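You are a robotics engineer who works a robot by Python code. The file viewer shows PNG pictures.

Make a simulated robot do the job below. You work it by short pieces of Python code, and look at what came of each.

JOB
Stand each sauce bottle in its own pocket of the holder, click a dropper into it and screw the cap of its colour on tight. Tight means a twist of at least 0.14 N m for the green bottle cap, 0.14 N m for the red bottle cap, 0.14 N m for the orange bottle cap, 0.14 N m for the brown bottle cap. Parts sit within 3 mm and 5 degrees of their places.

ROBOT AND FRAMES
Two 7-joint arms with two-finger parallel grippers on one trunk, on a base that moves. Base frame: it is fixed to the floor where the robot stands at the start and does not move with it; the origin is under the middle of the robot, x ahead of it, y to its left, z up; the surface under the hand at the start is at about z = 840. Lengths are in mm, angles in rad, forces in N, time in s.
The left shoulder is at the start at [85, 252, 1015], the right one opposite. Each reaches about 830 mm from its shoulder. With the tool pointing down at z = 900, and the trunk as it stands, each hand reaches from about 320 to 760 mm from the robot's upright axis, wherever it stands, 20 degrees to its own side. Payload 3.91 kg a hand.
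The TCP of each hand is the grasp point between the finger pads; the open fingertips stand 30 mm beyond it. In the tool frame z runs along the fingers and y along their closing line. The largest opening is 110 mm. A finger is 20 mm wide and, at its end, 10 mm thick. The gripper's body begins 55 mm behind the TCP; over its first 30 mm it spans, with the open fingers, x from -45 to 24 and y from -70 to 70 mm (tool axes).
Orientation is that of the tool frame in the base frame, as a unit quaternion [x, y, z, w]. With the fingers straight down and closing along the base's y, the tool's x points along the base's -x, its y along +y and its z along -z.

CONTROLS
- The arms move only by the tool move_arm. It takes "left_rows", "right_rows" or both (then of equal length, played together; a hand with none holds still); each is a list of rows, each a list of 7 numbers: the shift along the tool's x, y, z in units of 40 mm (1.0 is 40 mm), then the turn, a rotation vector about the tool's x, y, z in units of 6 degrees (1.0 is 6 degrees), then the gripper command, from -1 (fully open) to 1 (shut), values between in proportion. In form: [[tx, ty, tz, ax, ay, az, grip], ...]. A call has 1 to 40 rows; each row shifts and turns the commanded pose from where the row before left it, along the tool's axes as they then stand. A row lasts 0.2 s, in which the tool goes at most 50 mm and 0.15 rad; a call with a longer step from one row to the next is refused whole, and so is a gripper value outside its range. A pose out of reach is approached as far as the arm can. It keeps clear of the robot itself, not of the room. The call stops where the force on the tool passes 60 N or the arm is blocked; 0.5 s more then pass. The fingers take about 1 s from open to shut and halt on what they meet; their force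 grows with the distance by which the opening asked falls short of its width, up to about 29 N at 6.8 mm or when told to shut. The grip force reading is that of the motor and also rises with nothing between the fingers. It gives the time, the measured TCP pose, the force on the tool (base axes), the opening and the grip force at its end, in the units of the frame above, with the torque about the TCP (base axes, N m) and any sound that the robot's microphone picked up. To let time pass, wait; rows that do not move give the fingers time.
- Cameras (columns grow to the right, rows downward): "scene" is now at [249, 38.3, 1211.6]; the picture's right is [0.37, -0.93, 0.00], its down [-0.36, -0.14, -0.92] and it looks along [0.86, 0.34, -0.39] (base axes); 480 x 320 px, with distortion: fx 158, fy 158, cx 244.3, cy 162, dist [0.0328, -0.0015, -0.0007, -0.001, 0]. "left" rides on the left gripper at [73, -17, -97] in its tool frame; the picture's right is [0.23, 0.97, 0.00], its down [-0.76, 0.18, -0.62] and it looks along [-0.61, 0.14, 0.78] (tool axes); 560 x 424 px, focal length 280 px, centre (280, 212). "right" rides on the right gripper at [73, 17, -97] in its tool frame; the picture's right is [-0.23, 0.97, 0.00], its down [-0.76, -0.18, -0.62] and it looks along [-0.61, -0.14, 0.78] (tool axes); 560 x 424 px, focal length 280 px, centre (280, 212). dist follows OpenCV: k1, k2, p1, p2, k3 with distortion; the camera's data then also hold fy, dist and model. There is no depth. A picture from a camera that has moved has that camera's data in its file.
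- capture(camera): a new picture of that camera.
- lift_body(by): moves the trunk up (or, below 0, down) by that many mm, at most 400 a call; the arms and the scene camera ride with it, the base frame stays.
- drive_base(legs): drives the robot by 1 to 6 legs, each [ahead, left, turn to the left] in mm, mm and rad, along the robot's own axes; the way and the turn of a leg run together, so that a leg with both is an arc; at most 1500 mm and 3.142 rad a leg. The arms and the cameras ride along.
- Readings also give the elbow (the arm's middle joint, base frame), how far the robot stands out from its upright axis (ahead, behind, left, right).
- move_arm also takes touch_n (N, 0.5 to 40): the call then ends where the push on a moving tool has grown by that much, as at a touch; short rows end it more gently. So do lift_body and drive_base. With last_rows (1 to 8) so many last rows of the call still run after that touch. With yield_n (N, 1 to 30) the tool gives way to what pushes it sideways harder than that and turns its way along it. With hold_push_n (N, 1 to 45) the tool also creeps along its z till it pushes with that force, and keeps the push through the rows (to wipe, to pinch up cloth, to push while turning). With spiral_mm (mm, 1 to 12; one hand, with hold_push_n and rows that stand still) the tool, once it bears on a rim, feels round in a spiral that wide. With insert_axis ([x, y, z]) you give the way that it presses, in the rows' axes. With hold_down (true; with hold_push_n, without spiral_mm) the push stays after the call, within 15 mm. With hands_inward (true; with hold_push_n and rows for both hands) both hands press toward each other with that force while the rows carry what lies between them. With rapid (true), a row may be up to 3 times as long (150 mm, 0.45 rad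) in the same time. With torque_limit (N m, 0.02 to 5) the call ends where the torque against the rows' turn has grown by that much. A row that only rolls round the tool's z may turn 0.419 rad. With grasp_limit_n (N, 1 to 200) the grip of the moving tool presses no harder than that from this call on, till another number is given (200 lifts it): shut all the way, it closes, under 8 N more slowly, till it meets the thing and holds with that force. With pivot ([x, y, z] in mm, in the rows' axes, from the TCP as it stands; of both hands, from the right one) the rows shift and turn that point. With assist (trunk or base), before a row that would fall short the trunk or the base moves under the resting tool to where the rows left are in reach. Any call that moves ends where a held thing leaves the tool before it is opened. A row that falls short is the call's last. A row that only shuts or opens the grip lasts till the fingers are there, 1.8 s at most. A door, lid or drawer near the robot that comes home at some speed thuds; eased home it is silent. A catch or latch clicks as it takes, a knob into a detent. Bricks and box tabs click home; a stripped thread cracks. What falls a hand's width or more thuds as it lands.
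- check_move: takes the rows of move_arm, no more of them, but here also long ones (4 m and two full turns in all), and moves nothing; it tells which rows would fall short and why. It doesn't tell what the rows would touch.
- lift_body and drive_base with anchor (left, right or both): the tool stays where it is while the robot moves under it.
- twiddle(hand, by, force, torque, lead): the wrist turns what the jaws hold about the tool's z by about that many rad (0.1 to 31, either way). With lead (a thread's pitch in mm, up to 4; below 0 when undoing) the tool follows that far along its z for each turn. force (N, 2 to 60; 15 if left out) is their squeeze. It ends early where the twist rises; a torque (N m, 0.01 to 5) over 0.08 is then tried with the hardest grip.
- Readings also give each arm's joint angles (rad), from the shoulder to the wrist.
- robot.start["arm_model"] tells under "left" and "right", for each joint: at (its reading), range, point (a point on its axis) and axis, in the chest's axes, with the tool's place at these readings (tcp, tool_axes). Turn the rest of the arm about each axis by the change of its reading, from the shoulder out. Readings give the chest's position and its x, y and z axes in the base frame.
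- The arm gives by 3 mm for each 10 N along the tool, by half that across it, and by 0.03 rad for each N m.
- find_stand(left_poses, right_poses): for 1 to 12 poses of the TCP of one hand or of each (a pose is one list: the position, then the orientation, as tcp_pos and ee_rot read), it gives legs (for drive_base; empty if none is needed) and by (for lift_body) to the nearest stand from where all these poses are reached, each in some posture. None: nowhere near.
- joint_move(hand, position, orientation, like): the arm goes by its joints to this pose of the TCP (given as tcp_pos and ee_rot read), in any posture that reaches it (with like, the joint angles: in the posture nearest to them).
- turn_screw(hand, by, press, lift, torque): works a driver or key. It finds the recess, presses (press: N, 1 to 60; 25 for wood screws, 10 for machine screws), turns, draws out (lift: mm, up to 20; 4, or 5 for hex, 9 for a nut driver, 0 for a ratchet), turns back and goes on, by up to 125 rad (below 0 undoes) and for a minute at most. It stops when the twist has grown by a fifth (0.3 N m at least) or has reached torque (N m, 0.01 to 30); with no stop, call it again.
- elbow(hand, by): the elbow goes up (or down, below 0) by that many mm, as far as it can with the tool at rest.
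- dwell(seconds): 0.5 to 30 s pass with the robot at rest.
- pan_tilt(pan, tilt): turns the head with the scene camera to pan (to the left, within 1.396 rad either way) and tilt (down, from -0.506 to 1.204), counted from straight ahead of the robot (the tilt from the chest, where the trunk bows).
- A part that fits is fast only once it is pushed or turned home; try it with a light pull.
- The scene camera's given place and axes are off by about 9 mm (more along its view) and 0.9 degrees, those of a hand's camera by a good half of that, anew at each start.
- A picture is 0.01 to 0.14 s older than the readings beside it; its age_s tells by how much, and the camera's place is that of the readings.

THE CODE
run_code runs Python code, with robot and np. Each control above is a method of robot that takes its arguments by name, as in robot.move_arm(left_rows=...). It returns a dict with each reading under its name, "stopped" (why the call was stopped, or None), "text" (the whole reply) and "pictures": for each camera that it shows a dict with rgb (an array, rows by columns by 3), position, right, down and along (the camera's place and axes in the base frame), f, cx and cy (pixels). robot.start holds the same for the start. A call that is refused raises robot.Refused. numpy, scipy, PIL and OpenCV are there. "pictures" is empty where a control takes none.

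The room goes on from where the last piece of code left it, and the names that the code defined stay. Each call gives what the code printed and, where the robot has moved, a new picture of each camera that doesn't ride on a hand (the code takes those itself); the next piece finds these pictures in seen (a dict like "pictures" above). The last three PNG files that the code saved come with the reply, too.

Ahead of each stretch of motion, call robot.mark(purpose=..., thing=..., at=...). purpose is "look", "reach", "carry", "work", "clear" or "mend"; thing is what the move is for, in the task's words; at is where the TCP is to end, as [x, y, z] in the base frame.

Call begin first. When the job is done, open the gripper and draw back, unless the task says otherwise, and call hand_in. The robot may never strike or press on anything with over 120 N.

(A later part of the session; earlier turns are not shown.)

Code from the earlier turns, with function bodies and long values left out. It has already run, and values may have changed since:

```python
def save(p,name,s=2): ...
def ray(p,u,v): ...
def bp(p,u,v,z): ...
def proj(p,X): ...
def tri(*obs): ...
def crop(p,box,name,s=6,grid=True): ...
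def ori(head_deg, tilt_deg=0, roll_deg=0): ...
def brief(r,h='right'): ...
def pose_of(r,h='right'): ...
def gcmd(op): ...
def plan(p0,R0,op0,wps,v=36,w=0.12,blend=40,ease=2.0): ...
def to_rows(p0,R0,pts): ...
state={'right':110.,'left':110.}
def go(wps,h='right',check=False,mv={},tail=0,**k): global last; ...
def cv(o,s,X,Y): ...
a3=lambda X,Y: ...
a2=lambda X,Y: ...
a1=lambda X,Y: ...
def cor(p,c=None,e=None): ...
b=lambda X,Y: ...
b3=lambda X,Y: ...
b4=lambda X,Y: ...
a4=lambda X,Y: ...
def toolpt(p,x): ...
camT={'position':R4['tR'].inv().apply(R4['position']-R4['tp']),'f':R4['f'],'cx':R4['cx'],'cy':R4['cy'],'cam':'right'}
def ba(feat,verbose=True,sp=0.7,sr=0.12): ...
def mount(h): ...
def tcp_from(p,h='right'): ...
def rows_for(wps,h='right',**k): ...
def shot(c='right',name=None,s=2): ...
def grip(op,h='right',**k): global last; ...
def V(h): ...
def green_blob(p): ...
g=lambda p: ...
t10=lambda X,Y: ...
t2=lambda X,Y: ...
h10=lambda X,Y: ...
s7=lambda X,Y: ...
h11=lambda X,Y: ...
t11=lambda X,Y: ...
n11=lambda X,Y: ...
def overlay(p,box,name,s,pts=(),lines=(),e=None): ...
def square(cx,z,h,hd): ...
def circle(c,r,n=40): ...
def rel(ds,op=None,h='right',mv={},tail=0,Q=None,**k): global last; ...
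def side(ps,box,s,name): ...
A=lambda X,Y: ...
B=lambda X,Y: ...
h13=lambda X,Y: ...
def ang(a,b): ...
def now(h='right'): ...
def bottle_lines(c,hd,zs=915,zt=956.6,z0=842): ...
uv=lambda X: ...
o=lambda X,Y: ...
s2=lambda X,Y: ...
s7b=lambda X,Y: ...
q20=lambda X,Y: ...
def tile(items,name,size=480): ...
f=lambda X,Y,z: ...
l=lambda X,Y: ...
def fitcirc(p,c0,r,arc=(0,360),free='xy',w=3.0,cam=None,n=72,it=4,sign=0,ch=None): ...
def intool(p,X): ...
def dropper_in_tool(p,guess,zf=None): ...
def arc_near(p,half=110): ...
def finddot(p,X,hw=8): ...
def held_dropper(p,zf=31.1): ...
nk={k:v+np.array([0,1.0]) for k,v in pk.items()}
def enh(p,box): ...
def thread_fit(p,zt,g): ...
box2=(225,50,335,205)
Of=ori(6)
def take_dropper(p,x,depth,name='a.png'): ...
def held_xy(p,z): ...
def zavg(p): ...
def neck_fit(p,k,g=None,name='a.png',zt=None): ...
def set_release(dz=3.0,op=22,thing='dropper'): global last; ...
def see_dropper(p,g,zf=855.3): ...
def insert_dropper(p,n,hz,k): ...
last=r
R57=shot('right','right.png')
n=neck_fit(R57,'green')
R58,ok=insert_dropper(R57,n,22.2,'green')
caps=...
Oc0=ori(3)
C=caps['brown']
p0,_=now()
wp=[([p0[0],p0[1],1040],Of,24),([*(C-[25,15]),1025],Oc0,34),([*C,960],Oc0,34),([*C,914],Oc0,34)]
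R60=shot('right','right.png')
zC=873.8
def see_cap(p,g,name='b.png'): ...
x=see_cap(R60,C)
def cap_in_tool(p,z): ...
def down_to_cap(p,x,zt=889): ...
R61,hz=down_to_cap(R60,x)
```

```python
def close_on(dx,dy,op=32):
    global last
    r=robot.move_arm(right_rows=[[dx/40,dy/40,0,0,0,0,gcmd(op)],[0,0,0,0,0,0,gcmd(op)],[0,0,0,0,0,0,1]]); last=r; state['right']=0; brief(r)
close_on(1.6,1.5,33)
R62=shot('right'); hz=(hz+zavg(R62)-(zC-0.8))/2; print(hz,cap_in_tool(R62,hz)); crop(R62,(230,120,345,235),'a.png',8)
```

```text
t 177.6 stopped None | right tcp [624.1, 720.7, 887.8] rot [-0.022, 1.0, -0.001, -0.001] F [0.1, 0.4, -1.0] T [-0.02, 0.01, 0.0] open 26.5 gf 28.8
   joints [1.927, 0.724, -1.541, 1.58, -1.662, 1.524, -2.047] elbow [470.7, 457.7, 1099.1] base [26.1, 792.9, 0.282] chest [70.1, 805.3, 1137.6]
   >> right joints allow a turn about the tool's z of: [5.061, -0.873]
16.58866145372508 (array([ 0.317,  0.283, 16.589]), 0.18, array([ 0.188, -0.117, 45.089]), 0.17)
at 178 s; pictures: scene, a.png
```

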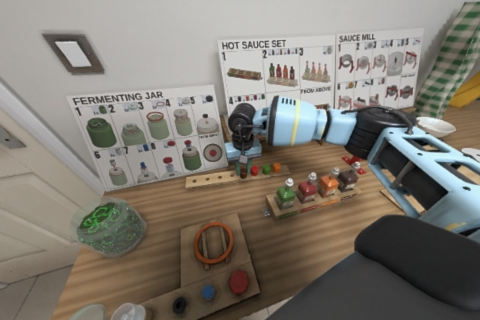

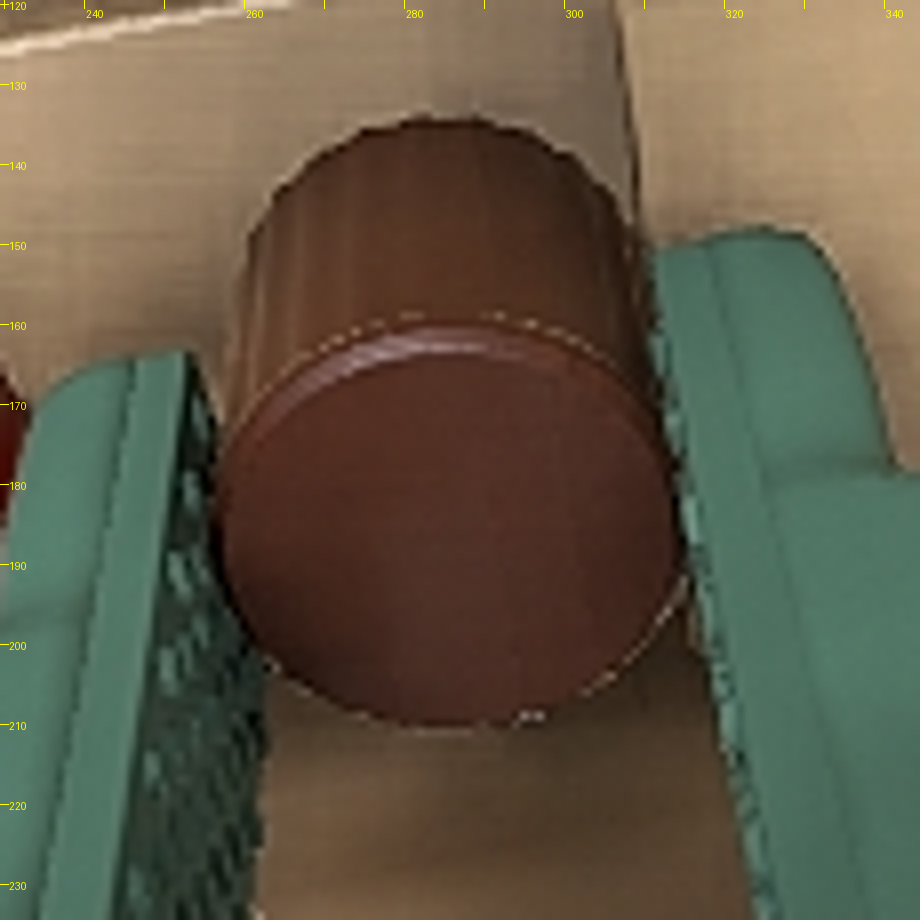

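```python
nk['brown']=np.array([493.4,408.3]); nk['orange']=np.array([485.6,480.5]); nk['red']=np.array([478.3,553.3]); nk['green']=np.array([471.2,624.8])
Os=ori(22); T=nk['brown']; p0,_=now()
wp=[([p0[0],p0[1],935],Oc0,0),([590,640,1040],Oc0,0),([*T,1060],Os,0),([*T,1036],Os,0)]
go(wp,check=True)
robot.mark(purpose='carry',thing='brown bottle cap',at=[*map(float,T),1000])
go(wp,v=30,ease=2.5,tail=2,blend=30)
R63=shot('right','right.png'); print(R63['tp'],T)
n=neck_fit(R63,'brown')
```

```text
15 rows: every row is in reach
t 181.7 stopped None | right tcp [492.6, 408.7, 1033.4] rot [-0.194, 0.981, 0.005, 0.001] F [-0.4, -0.9, -0.1] T [-0.04, -0.03, 0.0] open 26.4 gf 29.3
   joints [2.096, 1.684, -1.332, 2.053, -1.433, 1.826, -2.859] elbow [242.1, 246.2, 1140.4] base [26.1, 792.9, 0.282] chest [68.6, 805.6, 1142.9]
   >> right joints allow a turn about the tool's z of: [5.76, 0.0]
[ 493.54   406.857 1034.022] [493.4 408.3]
neck [495.231 408.13  955.811] 0.23363088948400706 tool [-1.917  0.073 78.216]
at 182 s; pictures: scene, right.png, a.png
```

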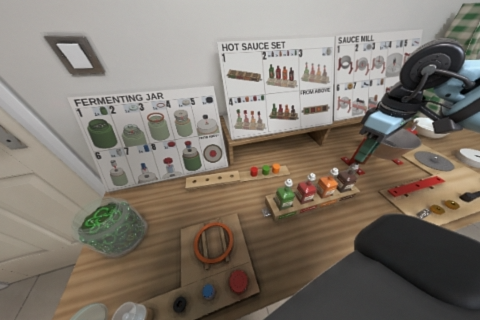

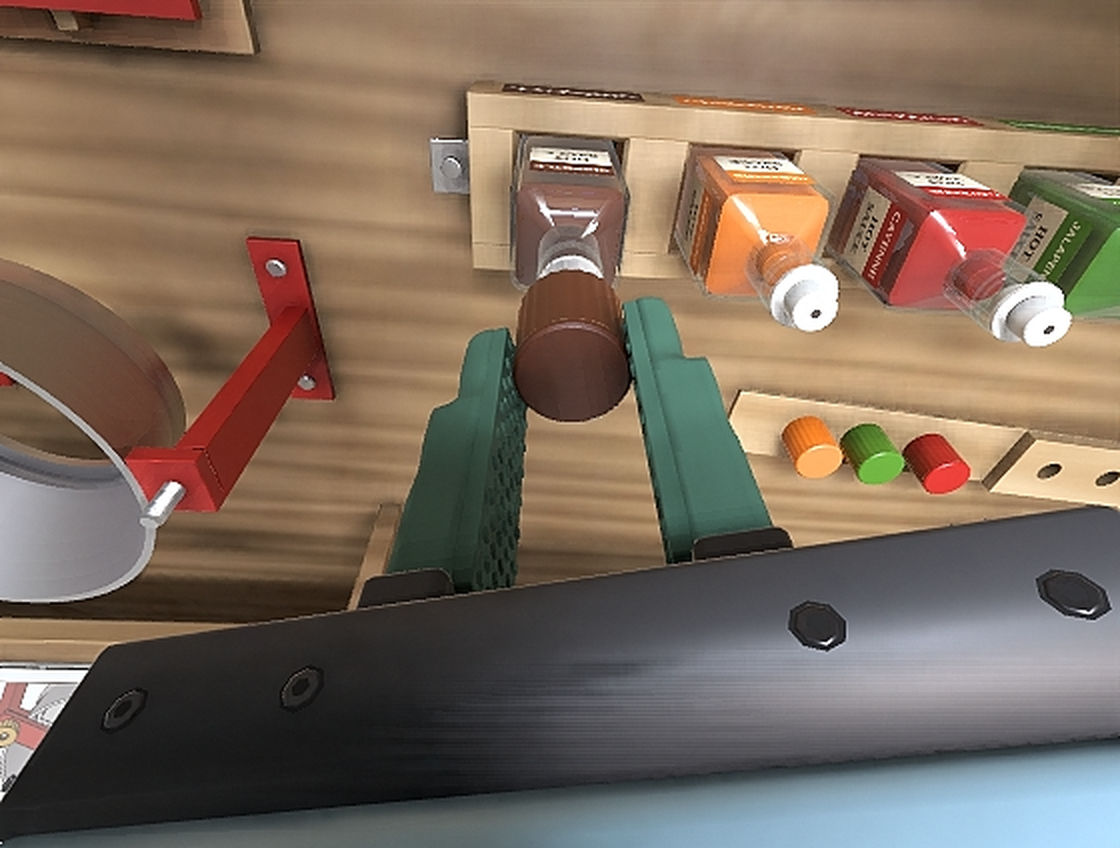

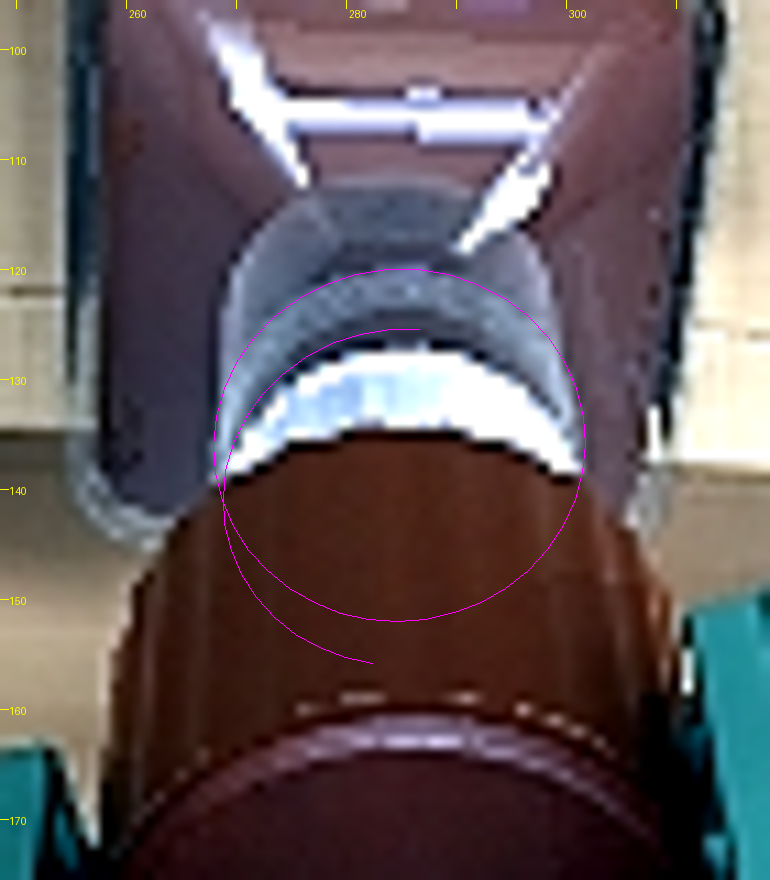

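```python
def lower_cap(p,n,k,cx=(0.25,0.0),g=0.85):
    b=toolpt(p,[cx[0],cx[1],45]); d=np.r_[(n[:2]-b[:2])*g,0]; print('shift',d); H=zavg(p)-992
    robot.mark(purpose='carry',thing=k+' bottle cap',at=[float(nk[k][0]),float(nk[k][1]),1000])
    r=rel([d+[0,0,-8],d+[0,0,-H]],v=4,ease=1,blend=3,mv=dict(touch_n=4))
    q=shot('right'); print('at touch',zavg(q),q['tp']); return q
R64=lower_cap(R63,n,'brown'); box3=(225,60,345,220); side([R63,R64],box3,6,'a.png')
```

```text
shift [1.662 0.927 0.   ]
t 184.5 stopped stopped in row 11 (right hand): the force on the tool changed by as much as was asked; the commanded pose now lies on the row's line, as far along as the tool got | right tcp [496.6, 407.4, 1000.5] rot [-0.193, 0.981, 0.006, -0.001] F [-1.8, 0.5, 0.5] T [0.1, 0.16, -0.01] open 26.4 gf 28.4
   joints [2.047, 1.695, -1.375, 2.059, -1.468, 1.74, -2.873] elbow [239.0, 242.6, 1135.9] base [26.1, 792.9, 0.282] chest [68.5, 807.3, 1138.5]
   >> right joints allow a turn about the tool's z of: [5.76, 0.0]
   >> stopped in row 11 (right hand): the force on the tool changed by as much as was asked; the commanded pose now lies on the row's line, as far along as the tool got
at touch 1000.338422741265 [ 495.934  407.553 1000.177]
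at 184 s; pictures: scene, a.png
```

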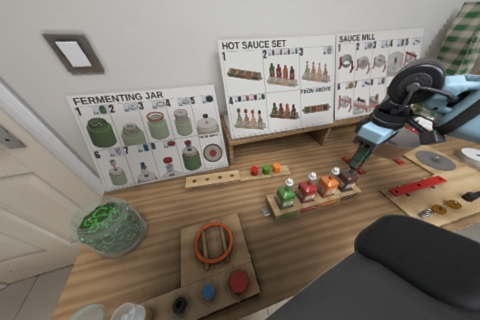

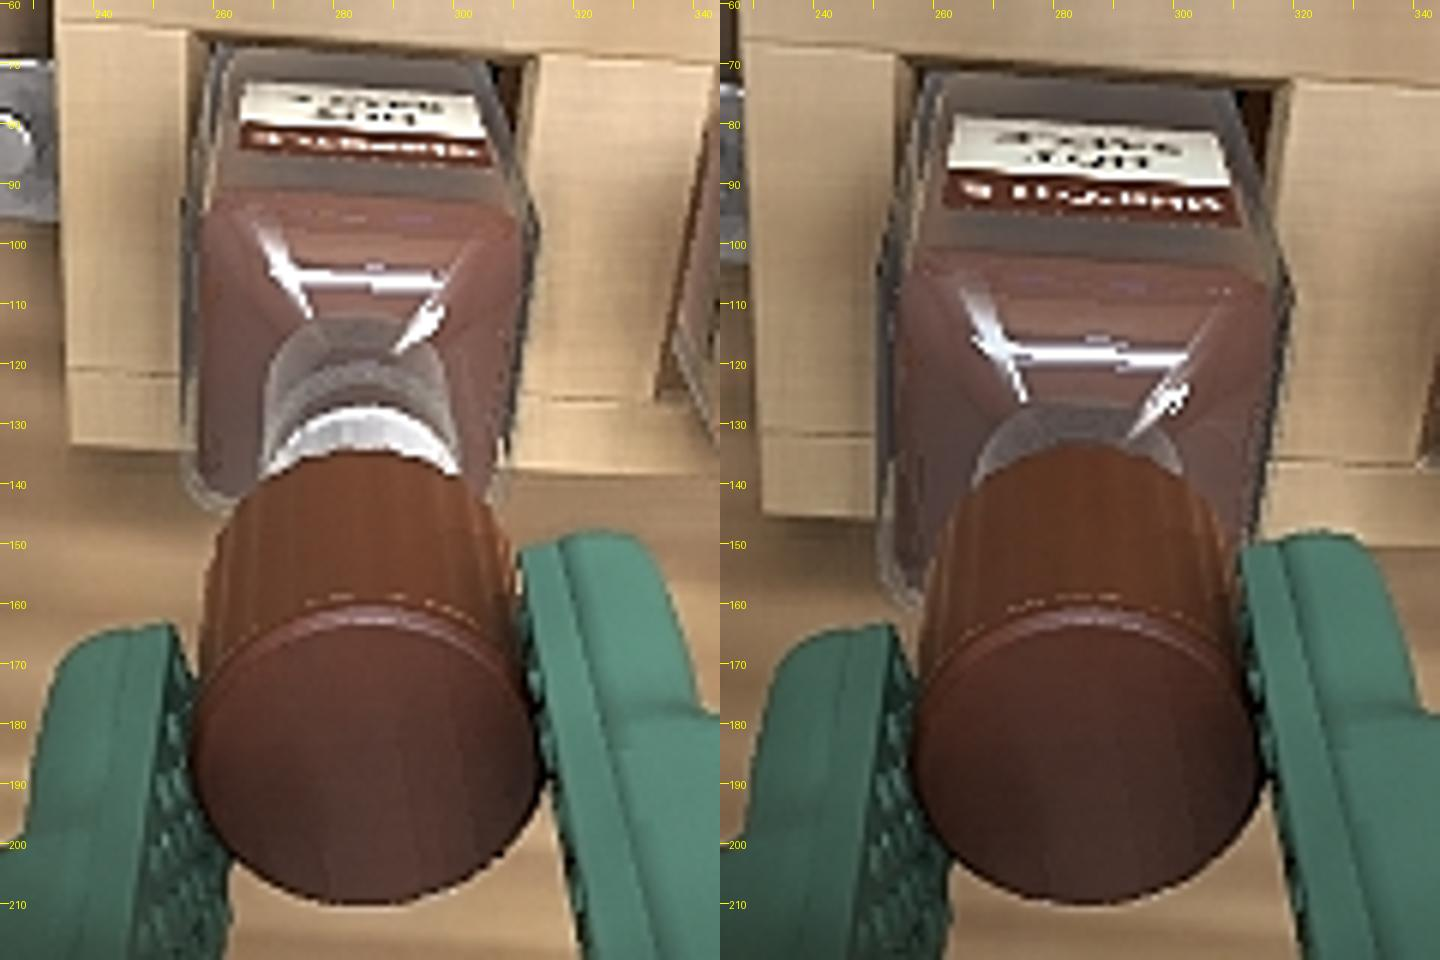

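```python
def heading():
    p,Q=now(); a=Q.apply([-1,0,0]); return np.degrees(np.arctan2(a[1],a[0]))
def turn(total,step,lim,shift=(0,0,0),push=4):
    global last
    n=int(np.ceil(total/step)); p,Q=now(); s=Q.inv().apply(shift)/40
    rows=[[0,0,0,0,0,step/np.radians(6),1] for i in range(n)]
    if np.any(shift): rows=[[*map(float,s),0,0,0,1]]+rows
    j0=last['right_joint angles'][6]; k=dict(torque_limit=lim)
    if push: k['hold_push_n']=push
    r=robot.move_arm(right_rows=rows,**k); last=r; brief(r); print('turned',r['right_joint angles'][6]-j0,'heading',heading()); return r
robot.mark(purpose='work',thing='brown bottle cap',at=[495,408,997])
r=turn(5.5,0.15,0.1,shift=(-1.2,0.5,0))
R65=shot('right','right.png'); print(zavg(R65))
```

```text
t 192.5 stopped None | right tcp [494.0, 408.4, 997.1] rot [-0.532, 0.847, 0.001, -0.003] F [-2.7, 0.3, 3.1] T [-0.01, 0.24, 0.03] open 26.4 gf 28.9
   joints [1.658, 1.714, -1.035, 2.068, -1.449, 1.679, 2.679] elbow [235.3, 248.1, 1153.2] base [26.1, 792.9, 0.282] chest [68.3, 807.3, 1138.5]
   >> right joints allow a turn about the tool's z of: [0.349, -5.585]
turned 5.552 heading 64.23656839051745
997.395246500332
at 192 s; pictures: scene, right.png
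```

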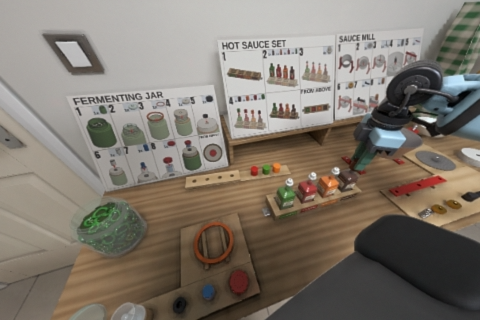

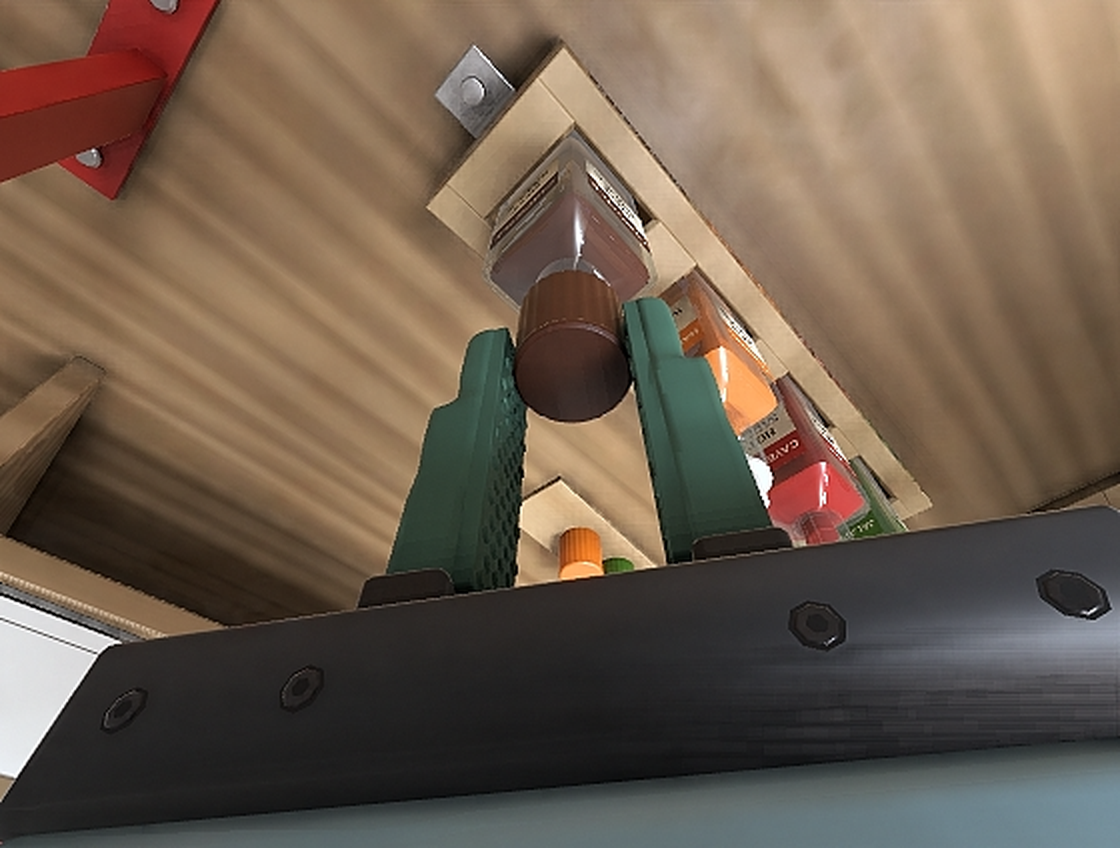

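```python
def rewind(a,shift=(0,0,0),op=37):
    global last
    n=int(np.ceil(a/0.39)); p,Q=now(); s=Q.inv().apply(shift)/40
    rows=[[0,0,0,0,0,0,gcmd(op)]]+([[*map(float,s),0,0,0,gcmd(op)]] if np.any(shift) else [])+[[0,0,0,0,0,-a/n/np.radians(6),gcmd(op)] for i in range(n)]
    r=robot.move_arm(right_rows=rows); last=r; state['right']=op; brief(r)
robot.mark(purpose='work',thing='brown bottle cap',at=[493,408,997])
rewind(3.6,(-0.8,0,0))
R66=shot('right'); print(zavg(R66),cap_in_tool(R66,16.6)); side([R65,R66],(225,60,345,220),6,'a.png')
```

```text
t 195.7 stopped None | right tcp [495.7, 407.0, 996.4] rot [0.702, 0.712, 0.0, -0.001] F [-0.1, -0.8, -1.0] T [-0.01, -0.01, 0.0] open 36.6 gf 0.1
   joints [1.639, 1.723, -1.016, 2.072, -1.445, 1.669, -0.929] elbow [235.6, 242.5, 1154.1] base [26.1, 792.9, 0.282] chest [69.3, 807.2, 1137.3]
   >> right joints allow a turn about the tool's z of: [3.84, -1.92]
996.6361256532558 (array([-0.377, -1.841, 16.6  ]), 0.11, array([-0.187, -1.789, 45.1  ]), 0.18)
at 196 s; pictures: scene, a.png
```

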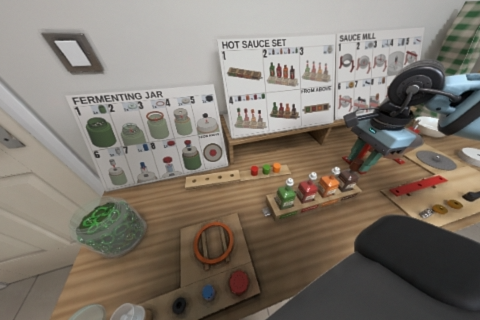

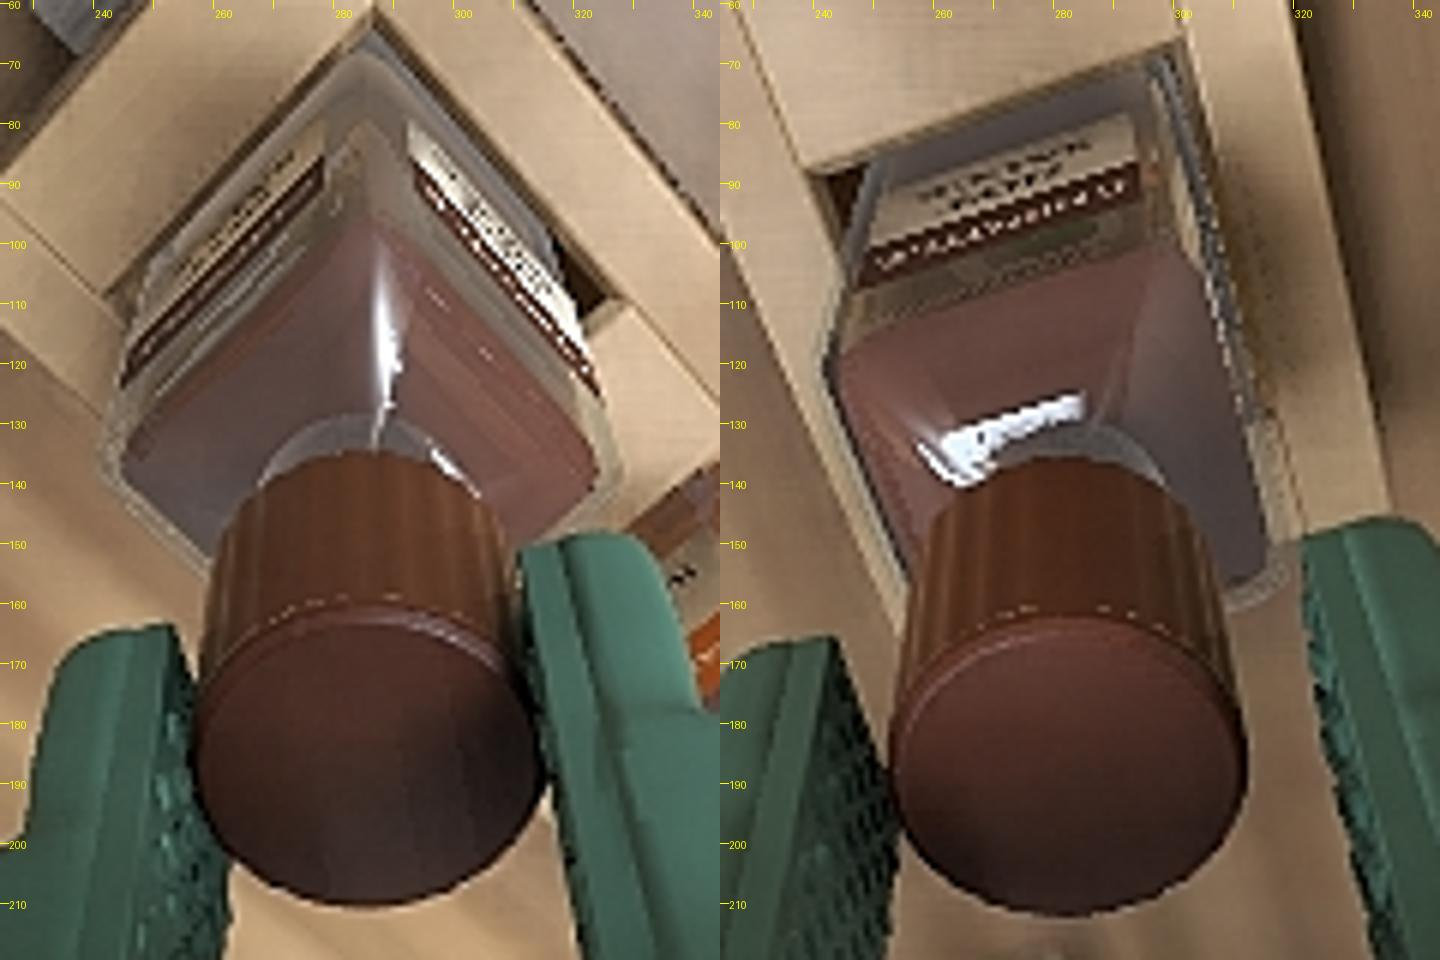

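```python
close_on(0,-1.7,33)
r=turn(3.6,0.1,0.12)
R67=shot('right'); print(zavg(R67)); side([R66,R67],(225,60,345,220),6,'a.png')
```

```text
t 196.6 stopped None | right tcp [494.2, 408.8, 996.6] rot [0.702, 0.712, 0.0, -0.001] F [0.3, -0.3, 0.1] T [-0.01, -0.01, 0.03] open 26.7 gf 29.3
   joints [1.639, 1.726, -1.016, 2.075, -1.443, 1.669, -0.93] elbow [230.7, 246.1, 1151.7] base [26.1, 792.9, 0.282] chest [69.3, 807.2, 1137.3]
   >> right joints allow a turn about the tool's z of: [3.84, -1.92]
t 204.2 stopped None | right tcp [493.0, 408.5, 994.3] rot [-0.534, 0.845, 0.004, 0.001] F [0.9, 0.9, 5.8] T [0.04, 0.02, 0.03] open 26.7 gf 28.7
   joints [1.403, 1.763, -0.827, 2.073, -1.412, 1.602, 2.658] elbow [230.9, 244.3, 1167.9] base [26.1, 792.9, 0.282] chest [69.0, 807.7, 1137.3]
   >> right joints allow a turn about the tool's z of: [0.349, -5.585]
turned 3.588 heading 64.57179405786904
994.7942813661061
at 204 s; pictures: scene, a.png
```

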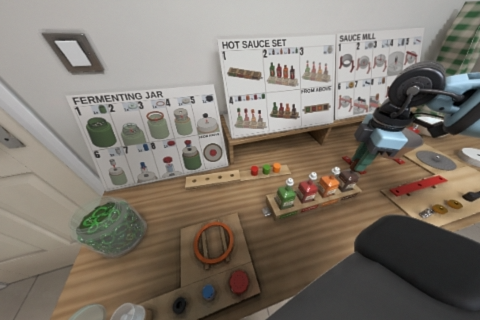

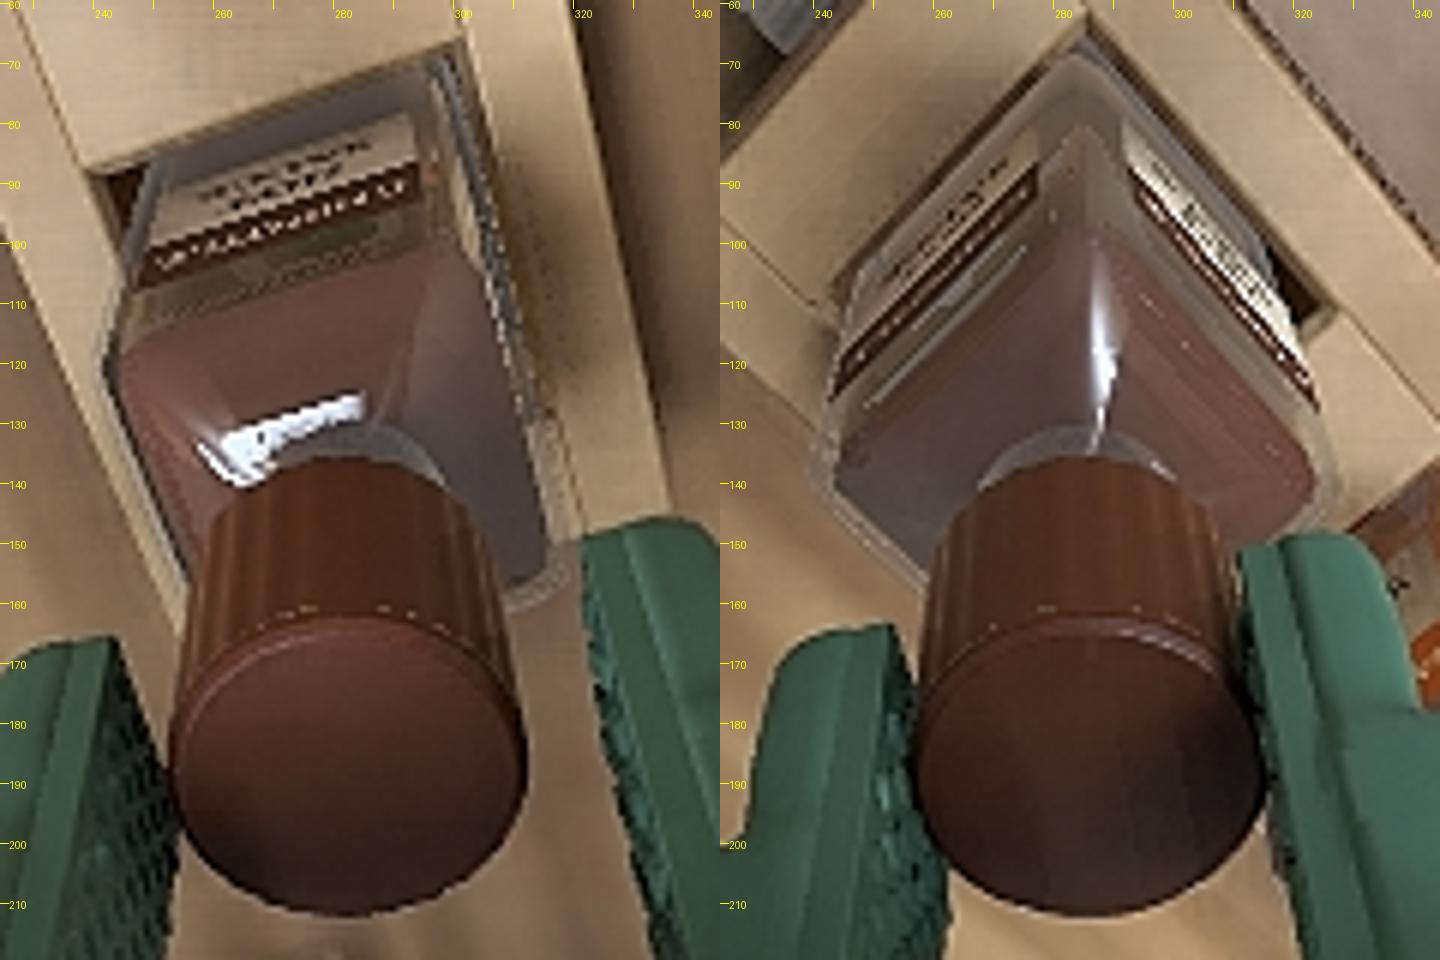

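```python
rewind(4.2)
R68=shot('right'); f=cap_in_tool(R68,15.8); print(zavg(R68),f)
close_on(np.clip((f[0][0]+f[2][0])/2,-2,2)*0.7,np.clip((f[0][1]+f[2][1])/2,-2,2)*0.9,33)
r=turn(4.0,0.1,0.12)
R69=shot('right'); print(zavg(R69)); side([R68,R69],(225,60,345,220),6,'a.png')
```

```text
t 207.8 stopped None | right tcp [493.1, 408.5, 992.9] rot [0.457, 0.89, 0.004, 0.0] F [-0.6, 0.1, -0.3] T [-0.01, 0.0, 0.02] open 36.7 gf 0.0
   joints [1.433, 1.763, -0.855, 2.082, -1.421, 1.6, -1.545] elbow [227.5, 247.7, 1168.2] base [26.1, 792.9, 0.282] chest [69.4, 807.3, 1136.8]
   >> right joints allow a turn about the tool's z of: [4.538, -1.396]
993.162357752859 (array([-1.563,  0.963, 15.8  ]), 0.18, array([-1.073,  0.859, 44.3  ]), 0.16)
t 208.7 stopped None | right tcp [494.5, 408.5, 993.1] rot [0.461, 0.888, 0.003, 0.002] F [-0.4, -0.3, -0.1] T [0.0, -0.01, 0.04] open 26.9 gf 28.6
   joints [1.431, 1.761, -0.853, 2.079, -1.422, 1.602, -1.536] elbow [232.0, 246.9, 1167.9] base [26.1, 792.9, 0.282] chest [69.5, 807.3, 1136.8]
   >> right joints allow a turn about the tool's z of: [4.538, -1.396]
t 215.7 stopped stopped in row 33 (right hand): the torque grew by the amount asked; the commanded pose is now the measured one | right tcp [493.3, 408.8, 992.1] rot [0.89, -0.456, -0.002, 0.0] F [-1.1, 0.3, 0.9] T [0.02, 0.12, -0.15] open 26.9 gf 29.2
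   joints [1.22, 1.798, -0.688, 2.077, -1.389, 1.546, 1.585] elbow [230.1, 247.9, 1185.2] base [26.2, 792.9, 0.282] chest [69.9, 806.8, 1137.2]
   >> right joints allow a turn about the tool's z of: [1.396, -4.538]
   >> stopped in row 33 (right hand): the torque grew by the amount asked; the commanded pose is now the measured one
turned 3.121 heading 125.7925931382921
991.8070363801176
at 216 s; pictures: scene, a.png
```

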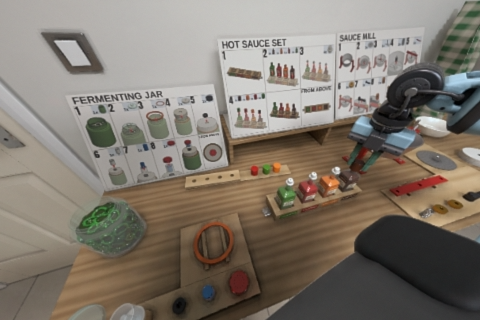

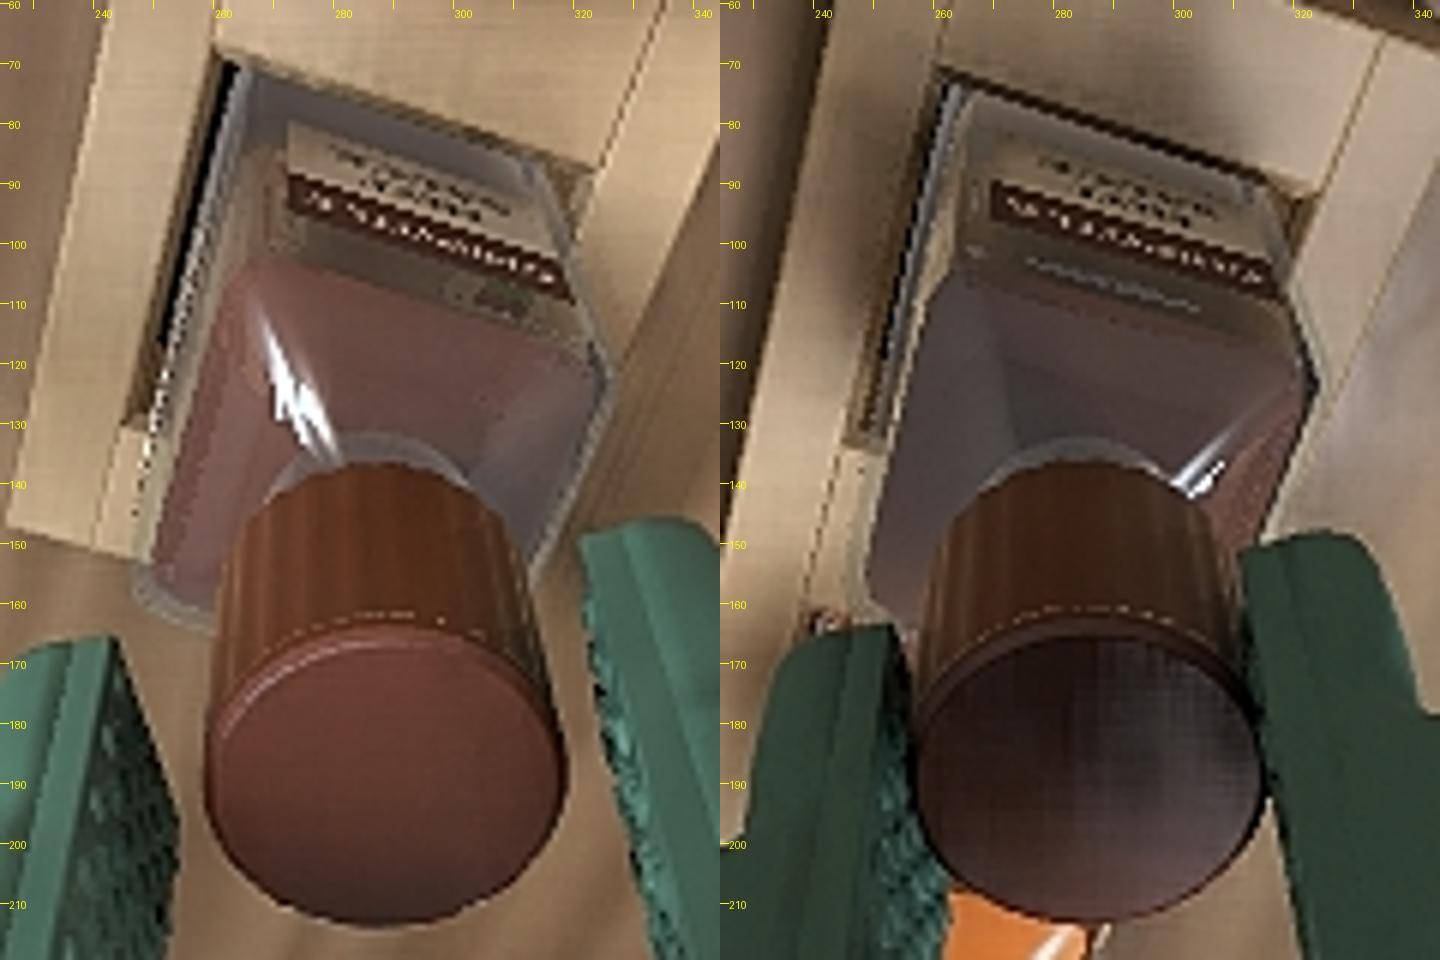

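```python
def nudge(a,still=2):
    global last
    r=robot.move_arm(right_rows=[[0,0,0,0,0,a/np.radians(6),1]]+[[0,0,0,0,0,0,1]]*still); last=r
    print(a,'j7',r['right_joint angles'][6],'T',r['right_torque'],'F',r['right_contact_force'],[l for l in r['text'].split('\n') if 'heard' in l]); return r['right_torque'][2]
for i in range(3):
    t=nudge(0.025)
    if t>0.17: break
```

```text
0.025 j7 1.6 T [0.03, 0.05, -0.01] F [-1.0, 0.9, 0.7] []
0.025 j7 1.627 T [0.0, 0.07, 0.08] F [-1.9, 0.5, -0.2] []
0.025 j7 1.648 T [0.04, 0.18, 0.05] F [-2.0, 0.1, -0.2] []
at 218 s; pictures: scene
```

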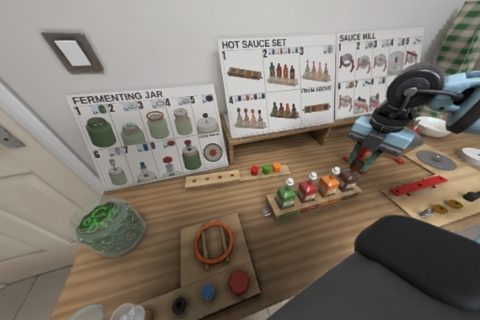

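```python
for i in range(8):
    t=nudge(0.03)
    if t>0.17: break
```

```text
0.03 j7 1.682 T [-0.02, 0.21, 0.09] F [-2.2, 1.3, 1.9] []
0.03 j7 1.707 T [-0.06, 0.12, 0.19] F [-2.2, 0.3, 2.7] []
at 219 s; pictures: scene
```

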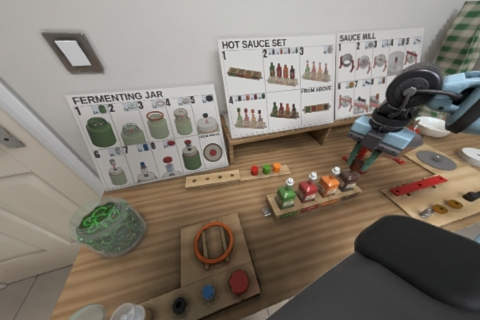

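```python
r=robot.dwell(seconds=0.6); last=r; brief(r)
```

```text
t 220.0 stopped None | right tcp [493.9, 409.0, 991.1] rot [0.86, -0.509, -0.006, 0.0] F [-1.4, 0.5, 2.9] T [-0.08, 0.16, 0.15] open 26.9 gf 29.3
   joints [1.208, 1.794, -0.677, 2.07, -1.386, 1.55, 1.707] elbow [231.5, 250.3, 1184.2] base [26.1, 792.9, 0.282] chest [69.6, 807.0, 1137.3]
at 220 s; pictures: scene
```

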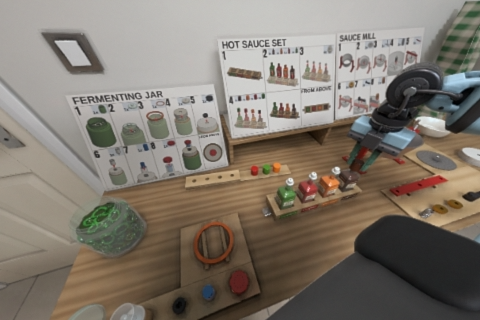

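```python
for i in range(4):
    t=nudge(0.03,3)
    if t>0.21: break
```

```text
0.03 j7 1.74 T [-0.04, 0.08, 0.21] F [-0.1, 0.6, 2.9] []
0.03 j7 1.766 T [0.04, -0.03, 0.22] F [0.0, 2.0, -0.6] []
at 222 s; pictures: scene
```

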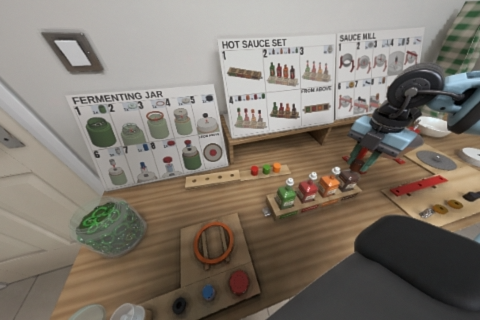

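```python
def to_cap(k,hend=3,prev=None):
    p0,_=now(); h0=heading(); j7=last['right_joint angles'][6]
    # unwrapped heading from joint 7
    est=-np.degrees(j7+2.3); h0=h0+360*round((est-h0)/360); print('from heading',h0)
    C=caps[k]; A=np.array([p0[0],p0[1],1042]); B=np.array([*(C-[55,15]),1035])
    hs=[h0+(hend-h0)*f for f in (0.0,0.33,0.66,1.0)]
    wp=[(A,ori(hs[0]+ (hend-h0)*0.06),37),(A+(B-A)/3,ori(hs[1]),36),(A+(B-A)*2/3,ori(hs[2]),35),(B,ori(hend),34),([*C,975],ori(hend),34),([*C,914],ori(hend),34)]
    return wp
wp=to_cap('red'); go(wp,check=True,v=32,w=0.145,blend=22,ease=1.5)
```

```text
from heading -244.5743920382153
36 rows: every row is in reach
at 222 s; pictures: scene
```

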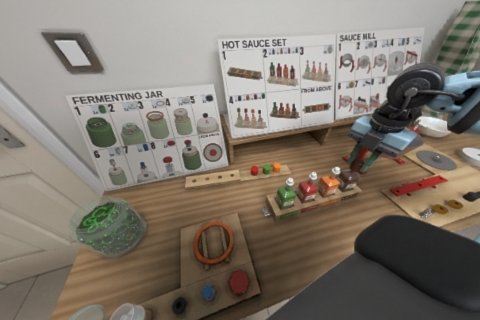

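```python
p0,_=now(); robot.mark(purpose='clear',thing='brown bottle cap',at=[float(p0[0]),float(p0[1]),1042])
grip(37); R70=shot('right')
robot.mark(purpose='reach',thing='red bottle cap',at=[*map(float,caps['red']),889])
go(to_cap('red'),v=32,w=0.145,blend=22,ease=1.5,tail=2)
R71=shot('right','right.png'); x=see_cap(R71,caps['red']); crop(R70,(225,60,345,220),'a.png',6)
```

```text
t 222.4 stopped None | right tcp [491.4, 408.8, 991.8] rot [0.843, -0.537, -0.001, -0.001] F [0.6, 0.4, 0.3] T [0.02, -0.02, -0.01] open 36.6 gf 0.1
   joints [1.206, 1.805, -0.679, 2.08, -1.386, 1.536, 1.773] elbow [226.1, 250.1, 1185.6] base [26.1, 792.8, 0.282] chest [70.0, 806.7, 1137.3]
   >> right joints allow a turn about the tool's z of: [1.222, -4.712]
from heading -245.05215911701356
t 230.1 stopped None | right tcp [627.0, 678.1, 914.9] rot [-0.027, 1.0, -0.001, -0.002] F [0.5, 0.4, 0.0] T [-0.02, 0.01, 0.0] open 34.6 gf 0.0
   joints [1.906, 0.829, -1.424, 1.63, -1.667, 1.616, -2.119] elbow [455.8, 422.0, 1093.9] base [26.1, 792.9, 0.282] chest [69.6, 806.9, 1135.4]
   >> right joints allow a turn about the tool's z of: [5.061, -0.873]
cap [626.526 677.217 872.94   14.   ] 0.28577187374235946 tool [ 1.557 -0.456 41.845]
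at 230 s; pictures: scene, right.png, b.png, a.png
```

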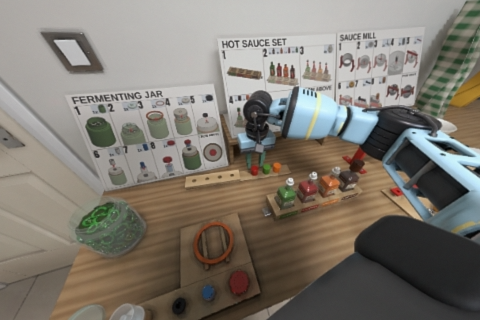

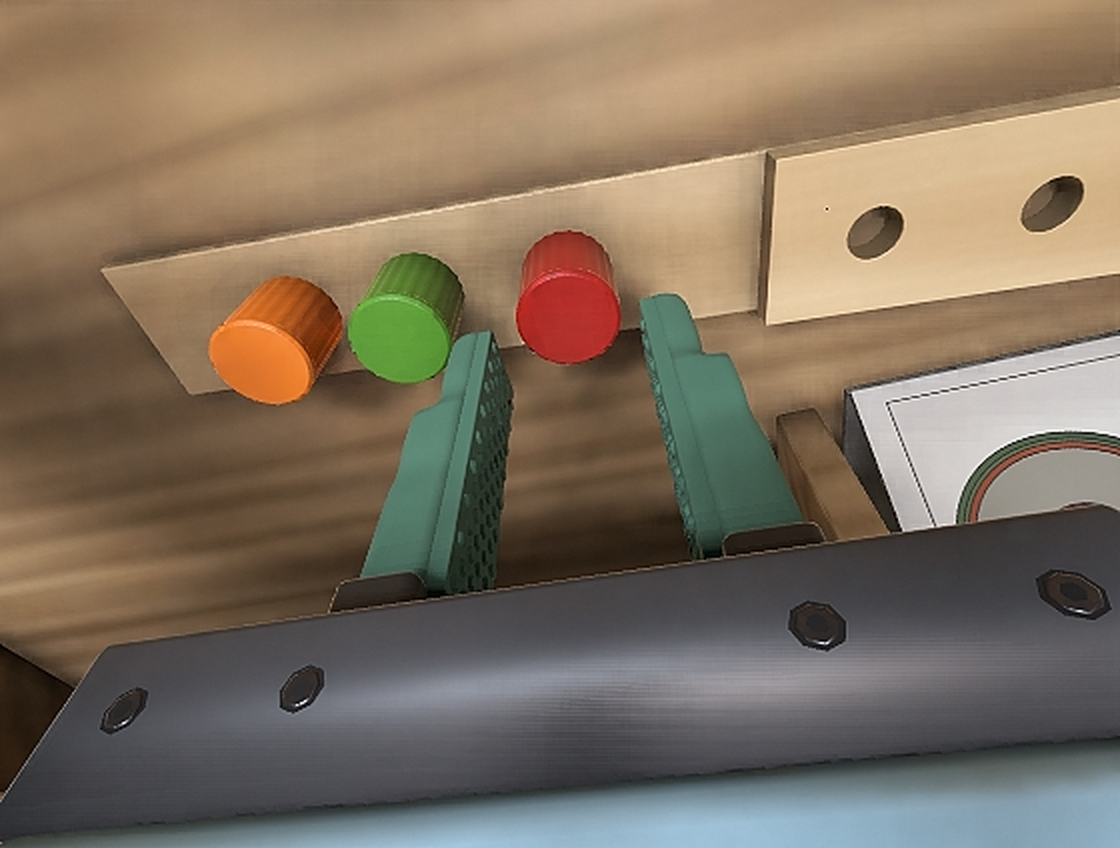

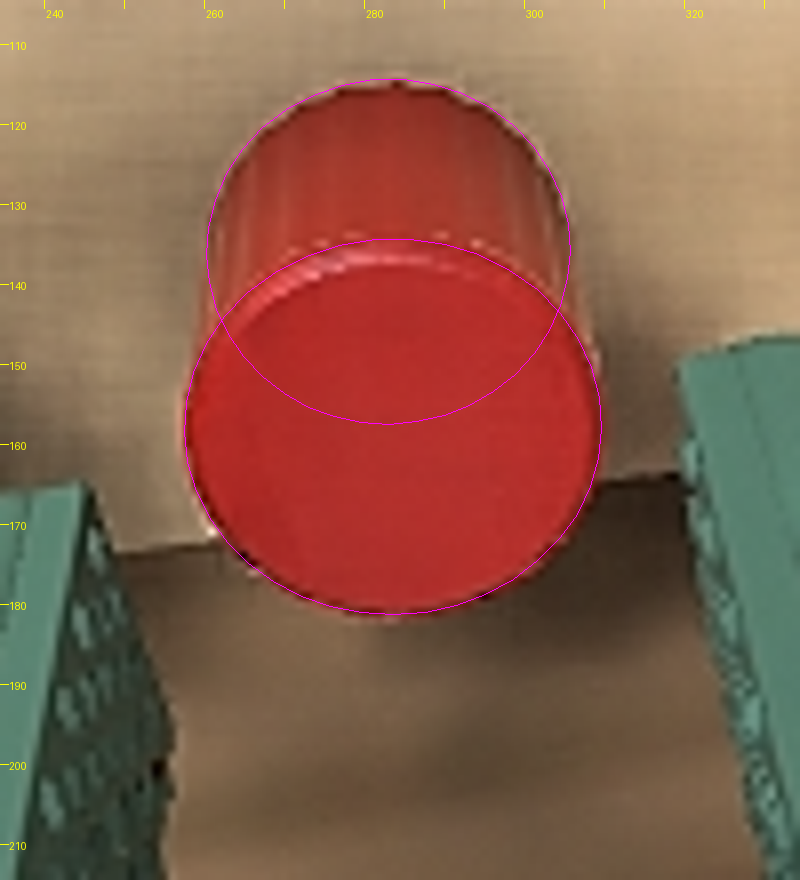

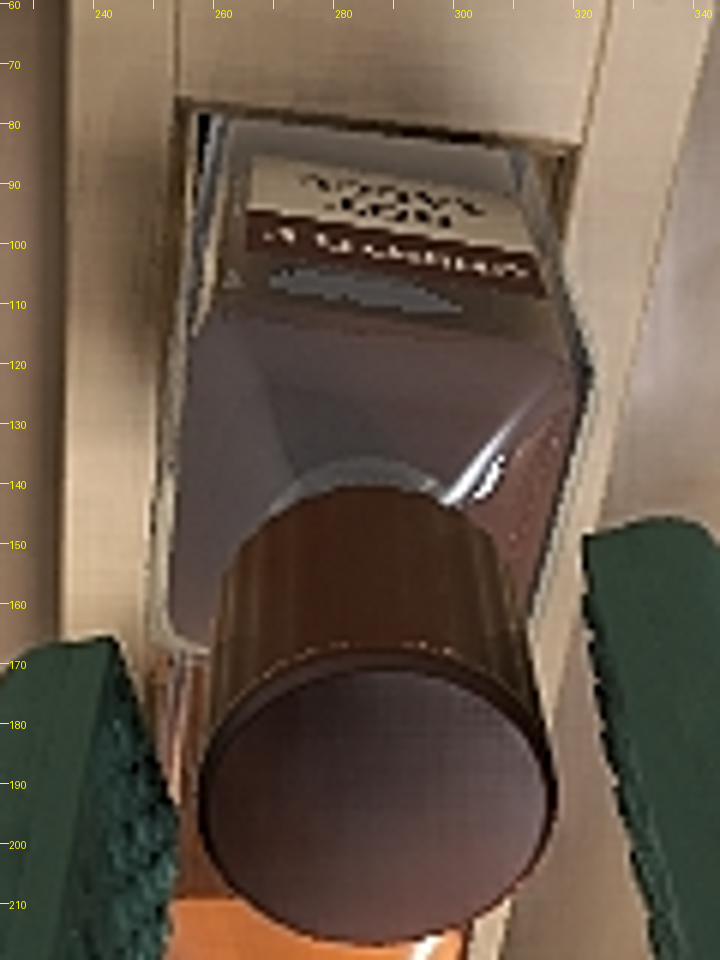

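```python
c=cor(R70); a=lambda X,Y:cv((225,60),6,X,Y)
print('pocket edge',ang(bp(c,*a(175,97),873),bp(c,*a(580,147),873)),'label',ang(bp(c,*a(248,210),905.5),bp(c,*a(538,253),905.5)),ang(bp(c,*a(246,250),918),bp(c,*a(547,298),918)))
R72,hz=down_to_cap(R71,x); crop(R72,(230,120,345,235),'a.png',8)
```

```text
pocket edge -174.58232396415585 label -176.19363669217162 -176.93508726890934
move [ -1.425  -0.496 -25.84 ]
t 231.9 stopped None | right tcp [625.0, 676.1, 889.2] rot [-0.027, 1.0, 0.0, -0.001] F [0.3, 0.7, 0.1] T [0.03, 0.0, 0.0] open 34.6 gf 0.1
   joints [1.861, 0.836, -1.438, 1.639, -1.698, 1.569, -2.117] elbow [452.5, 419.7, 1079.0] base [26.1, 792.9, 0.282] chest [69.6, 806.9, 1135.3]
   >> right joints allow a turn about the tool's z of: [5.061, -0.873]
15.709712326180693 (array([-1.239,  1.743, 15.71 ]), 0.29, array([-1.736,  1.412, 44.21 ]), 0.12)
at 232 s; pictures: scene, a.png
```

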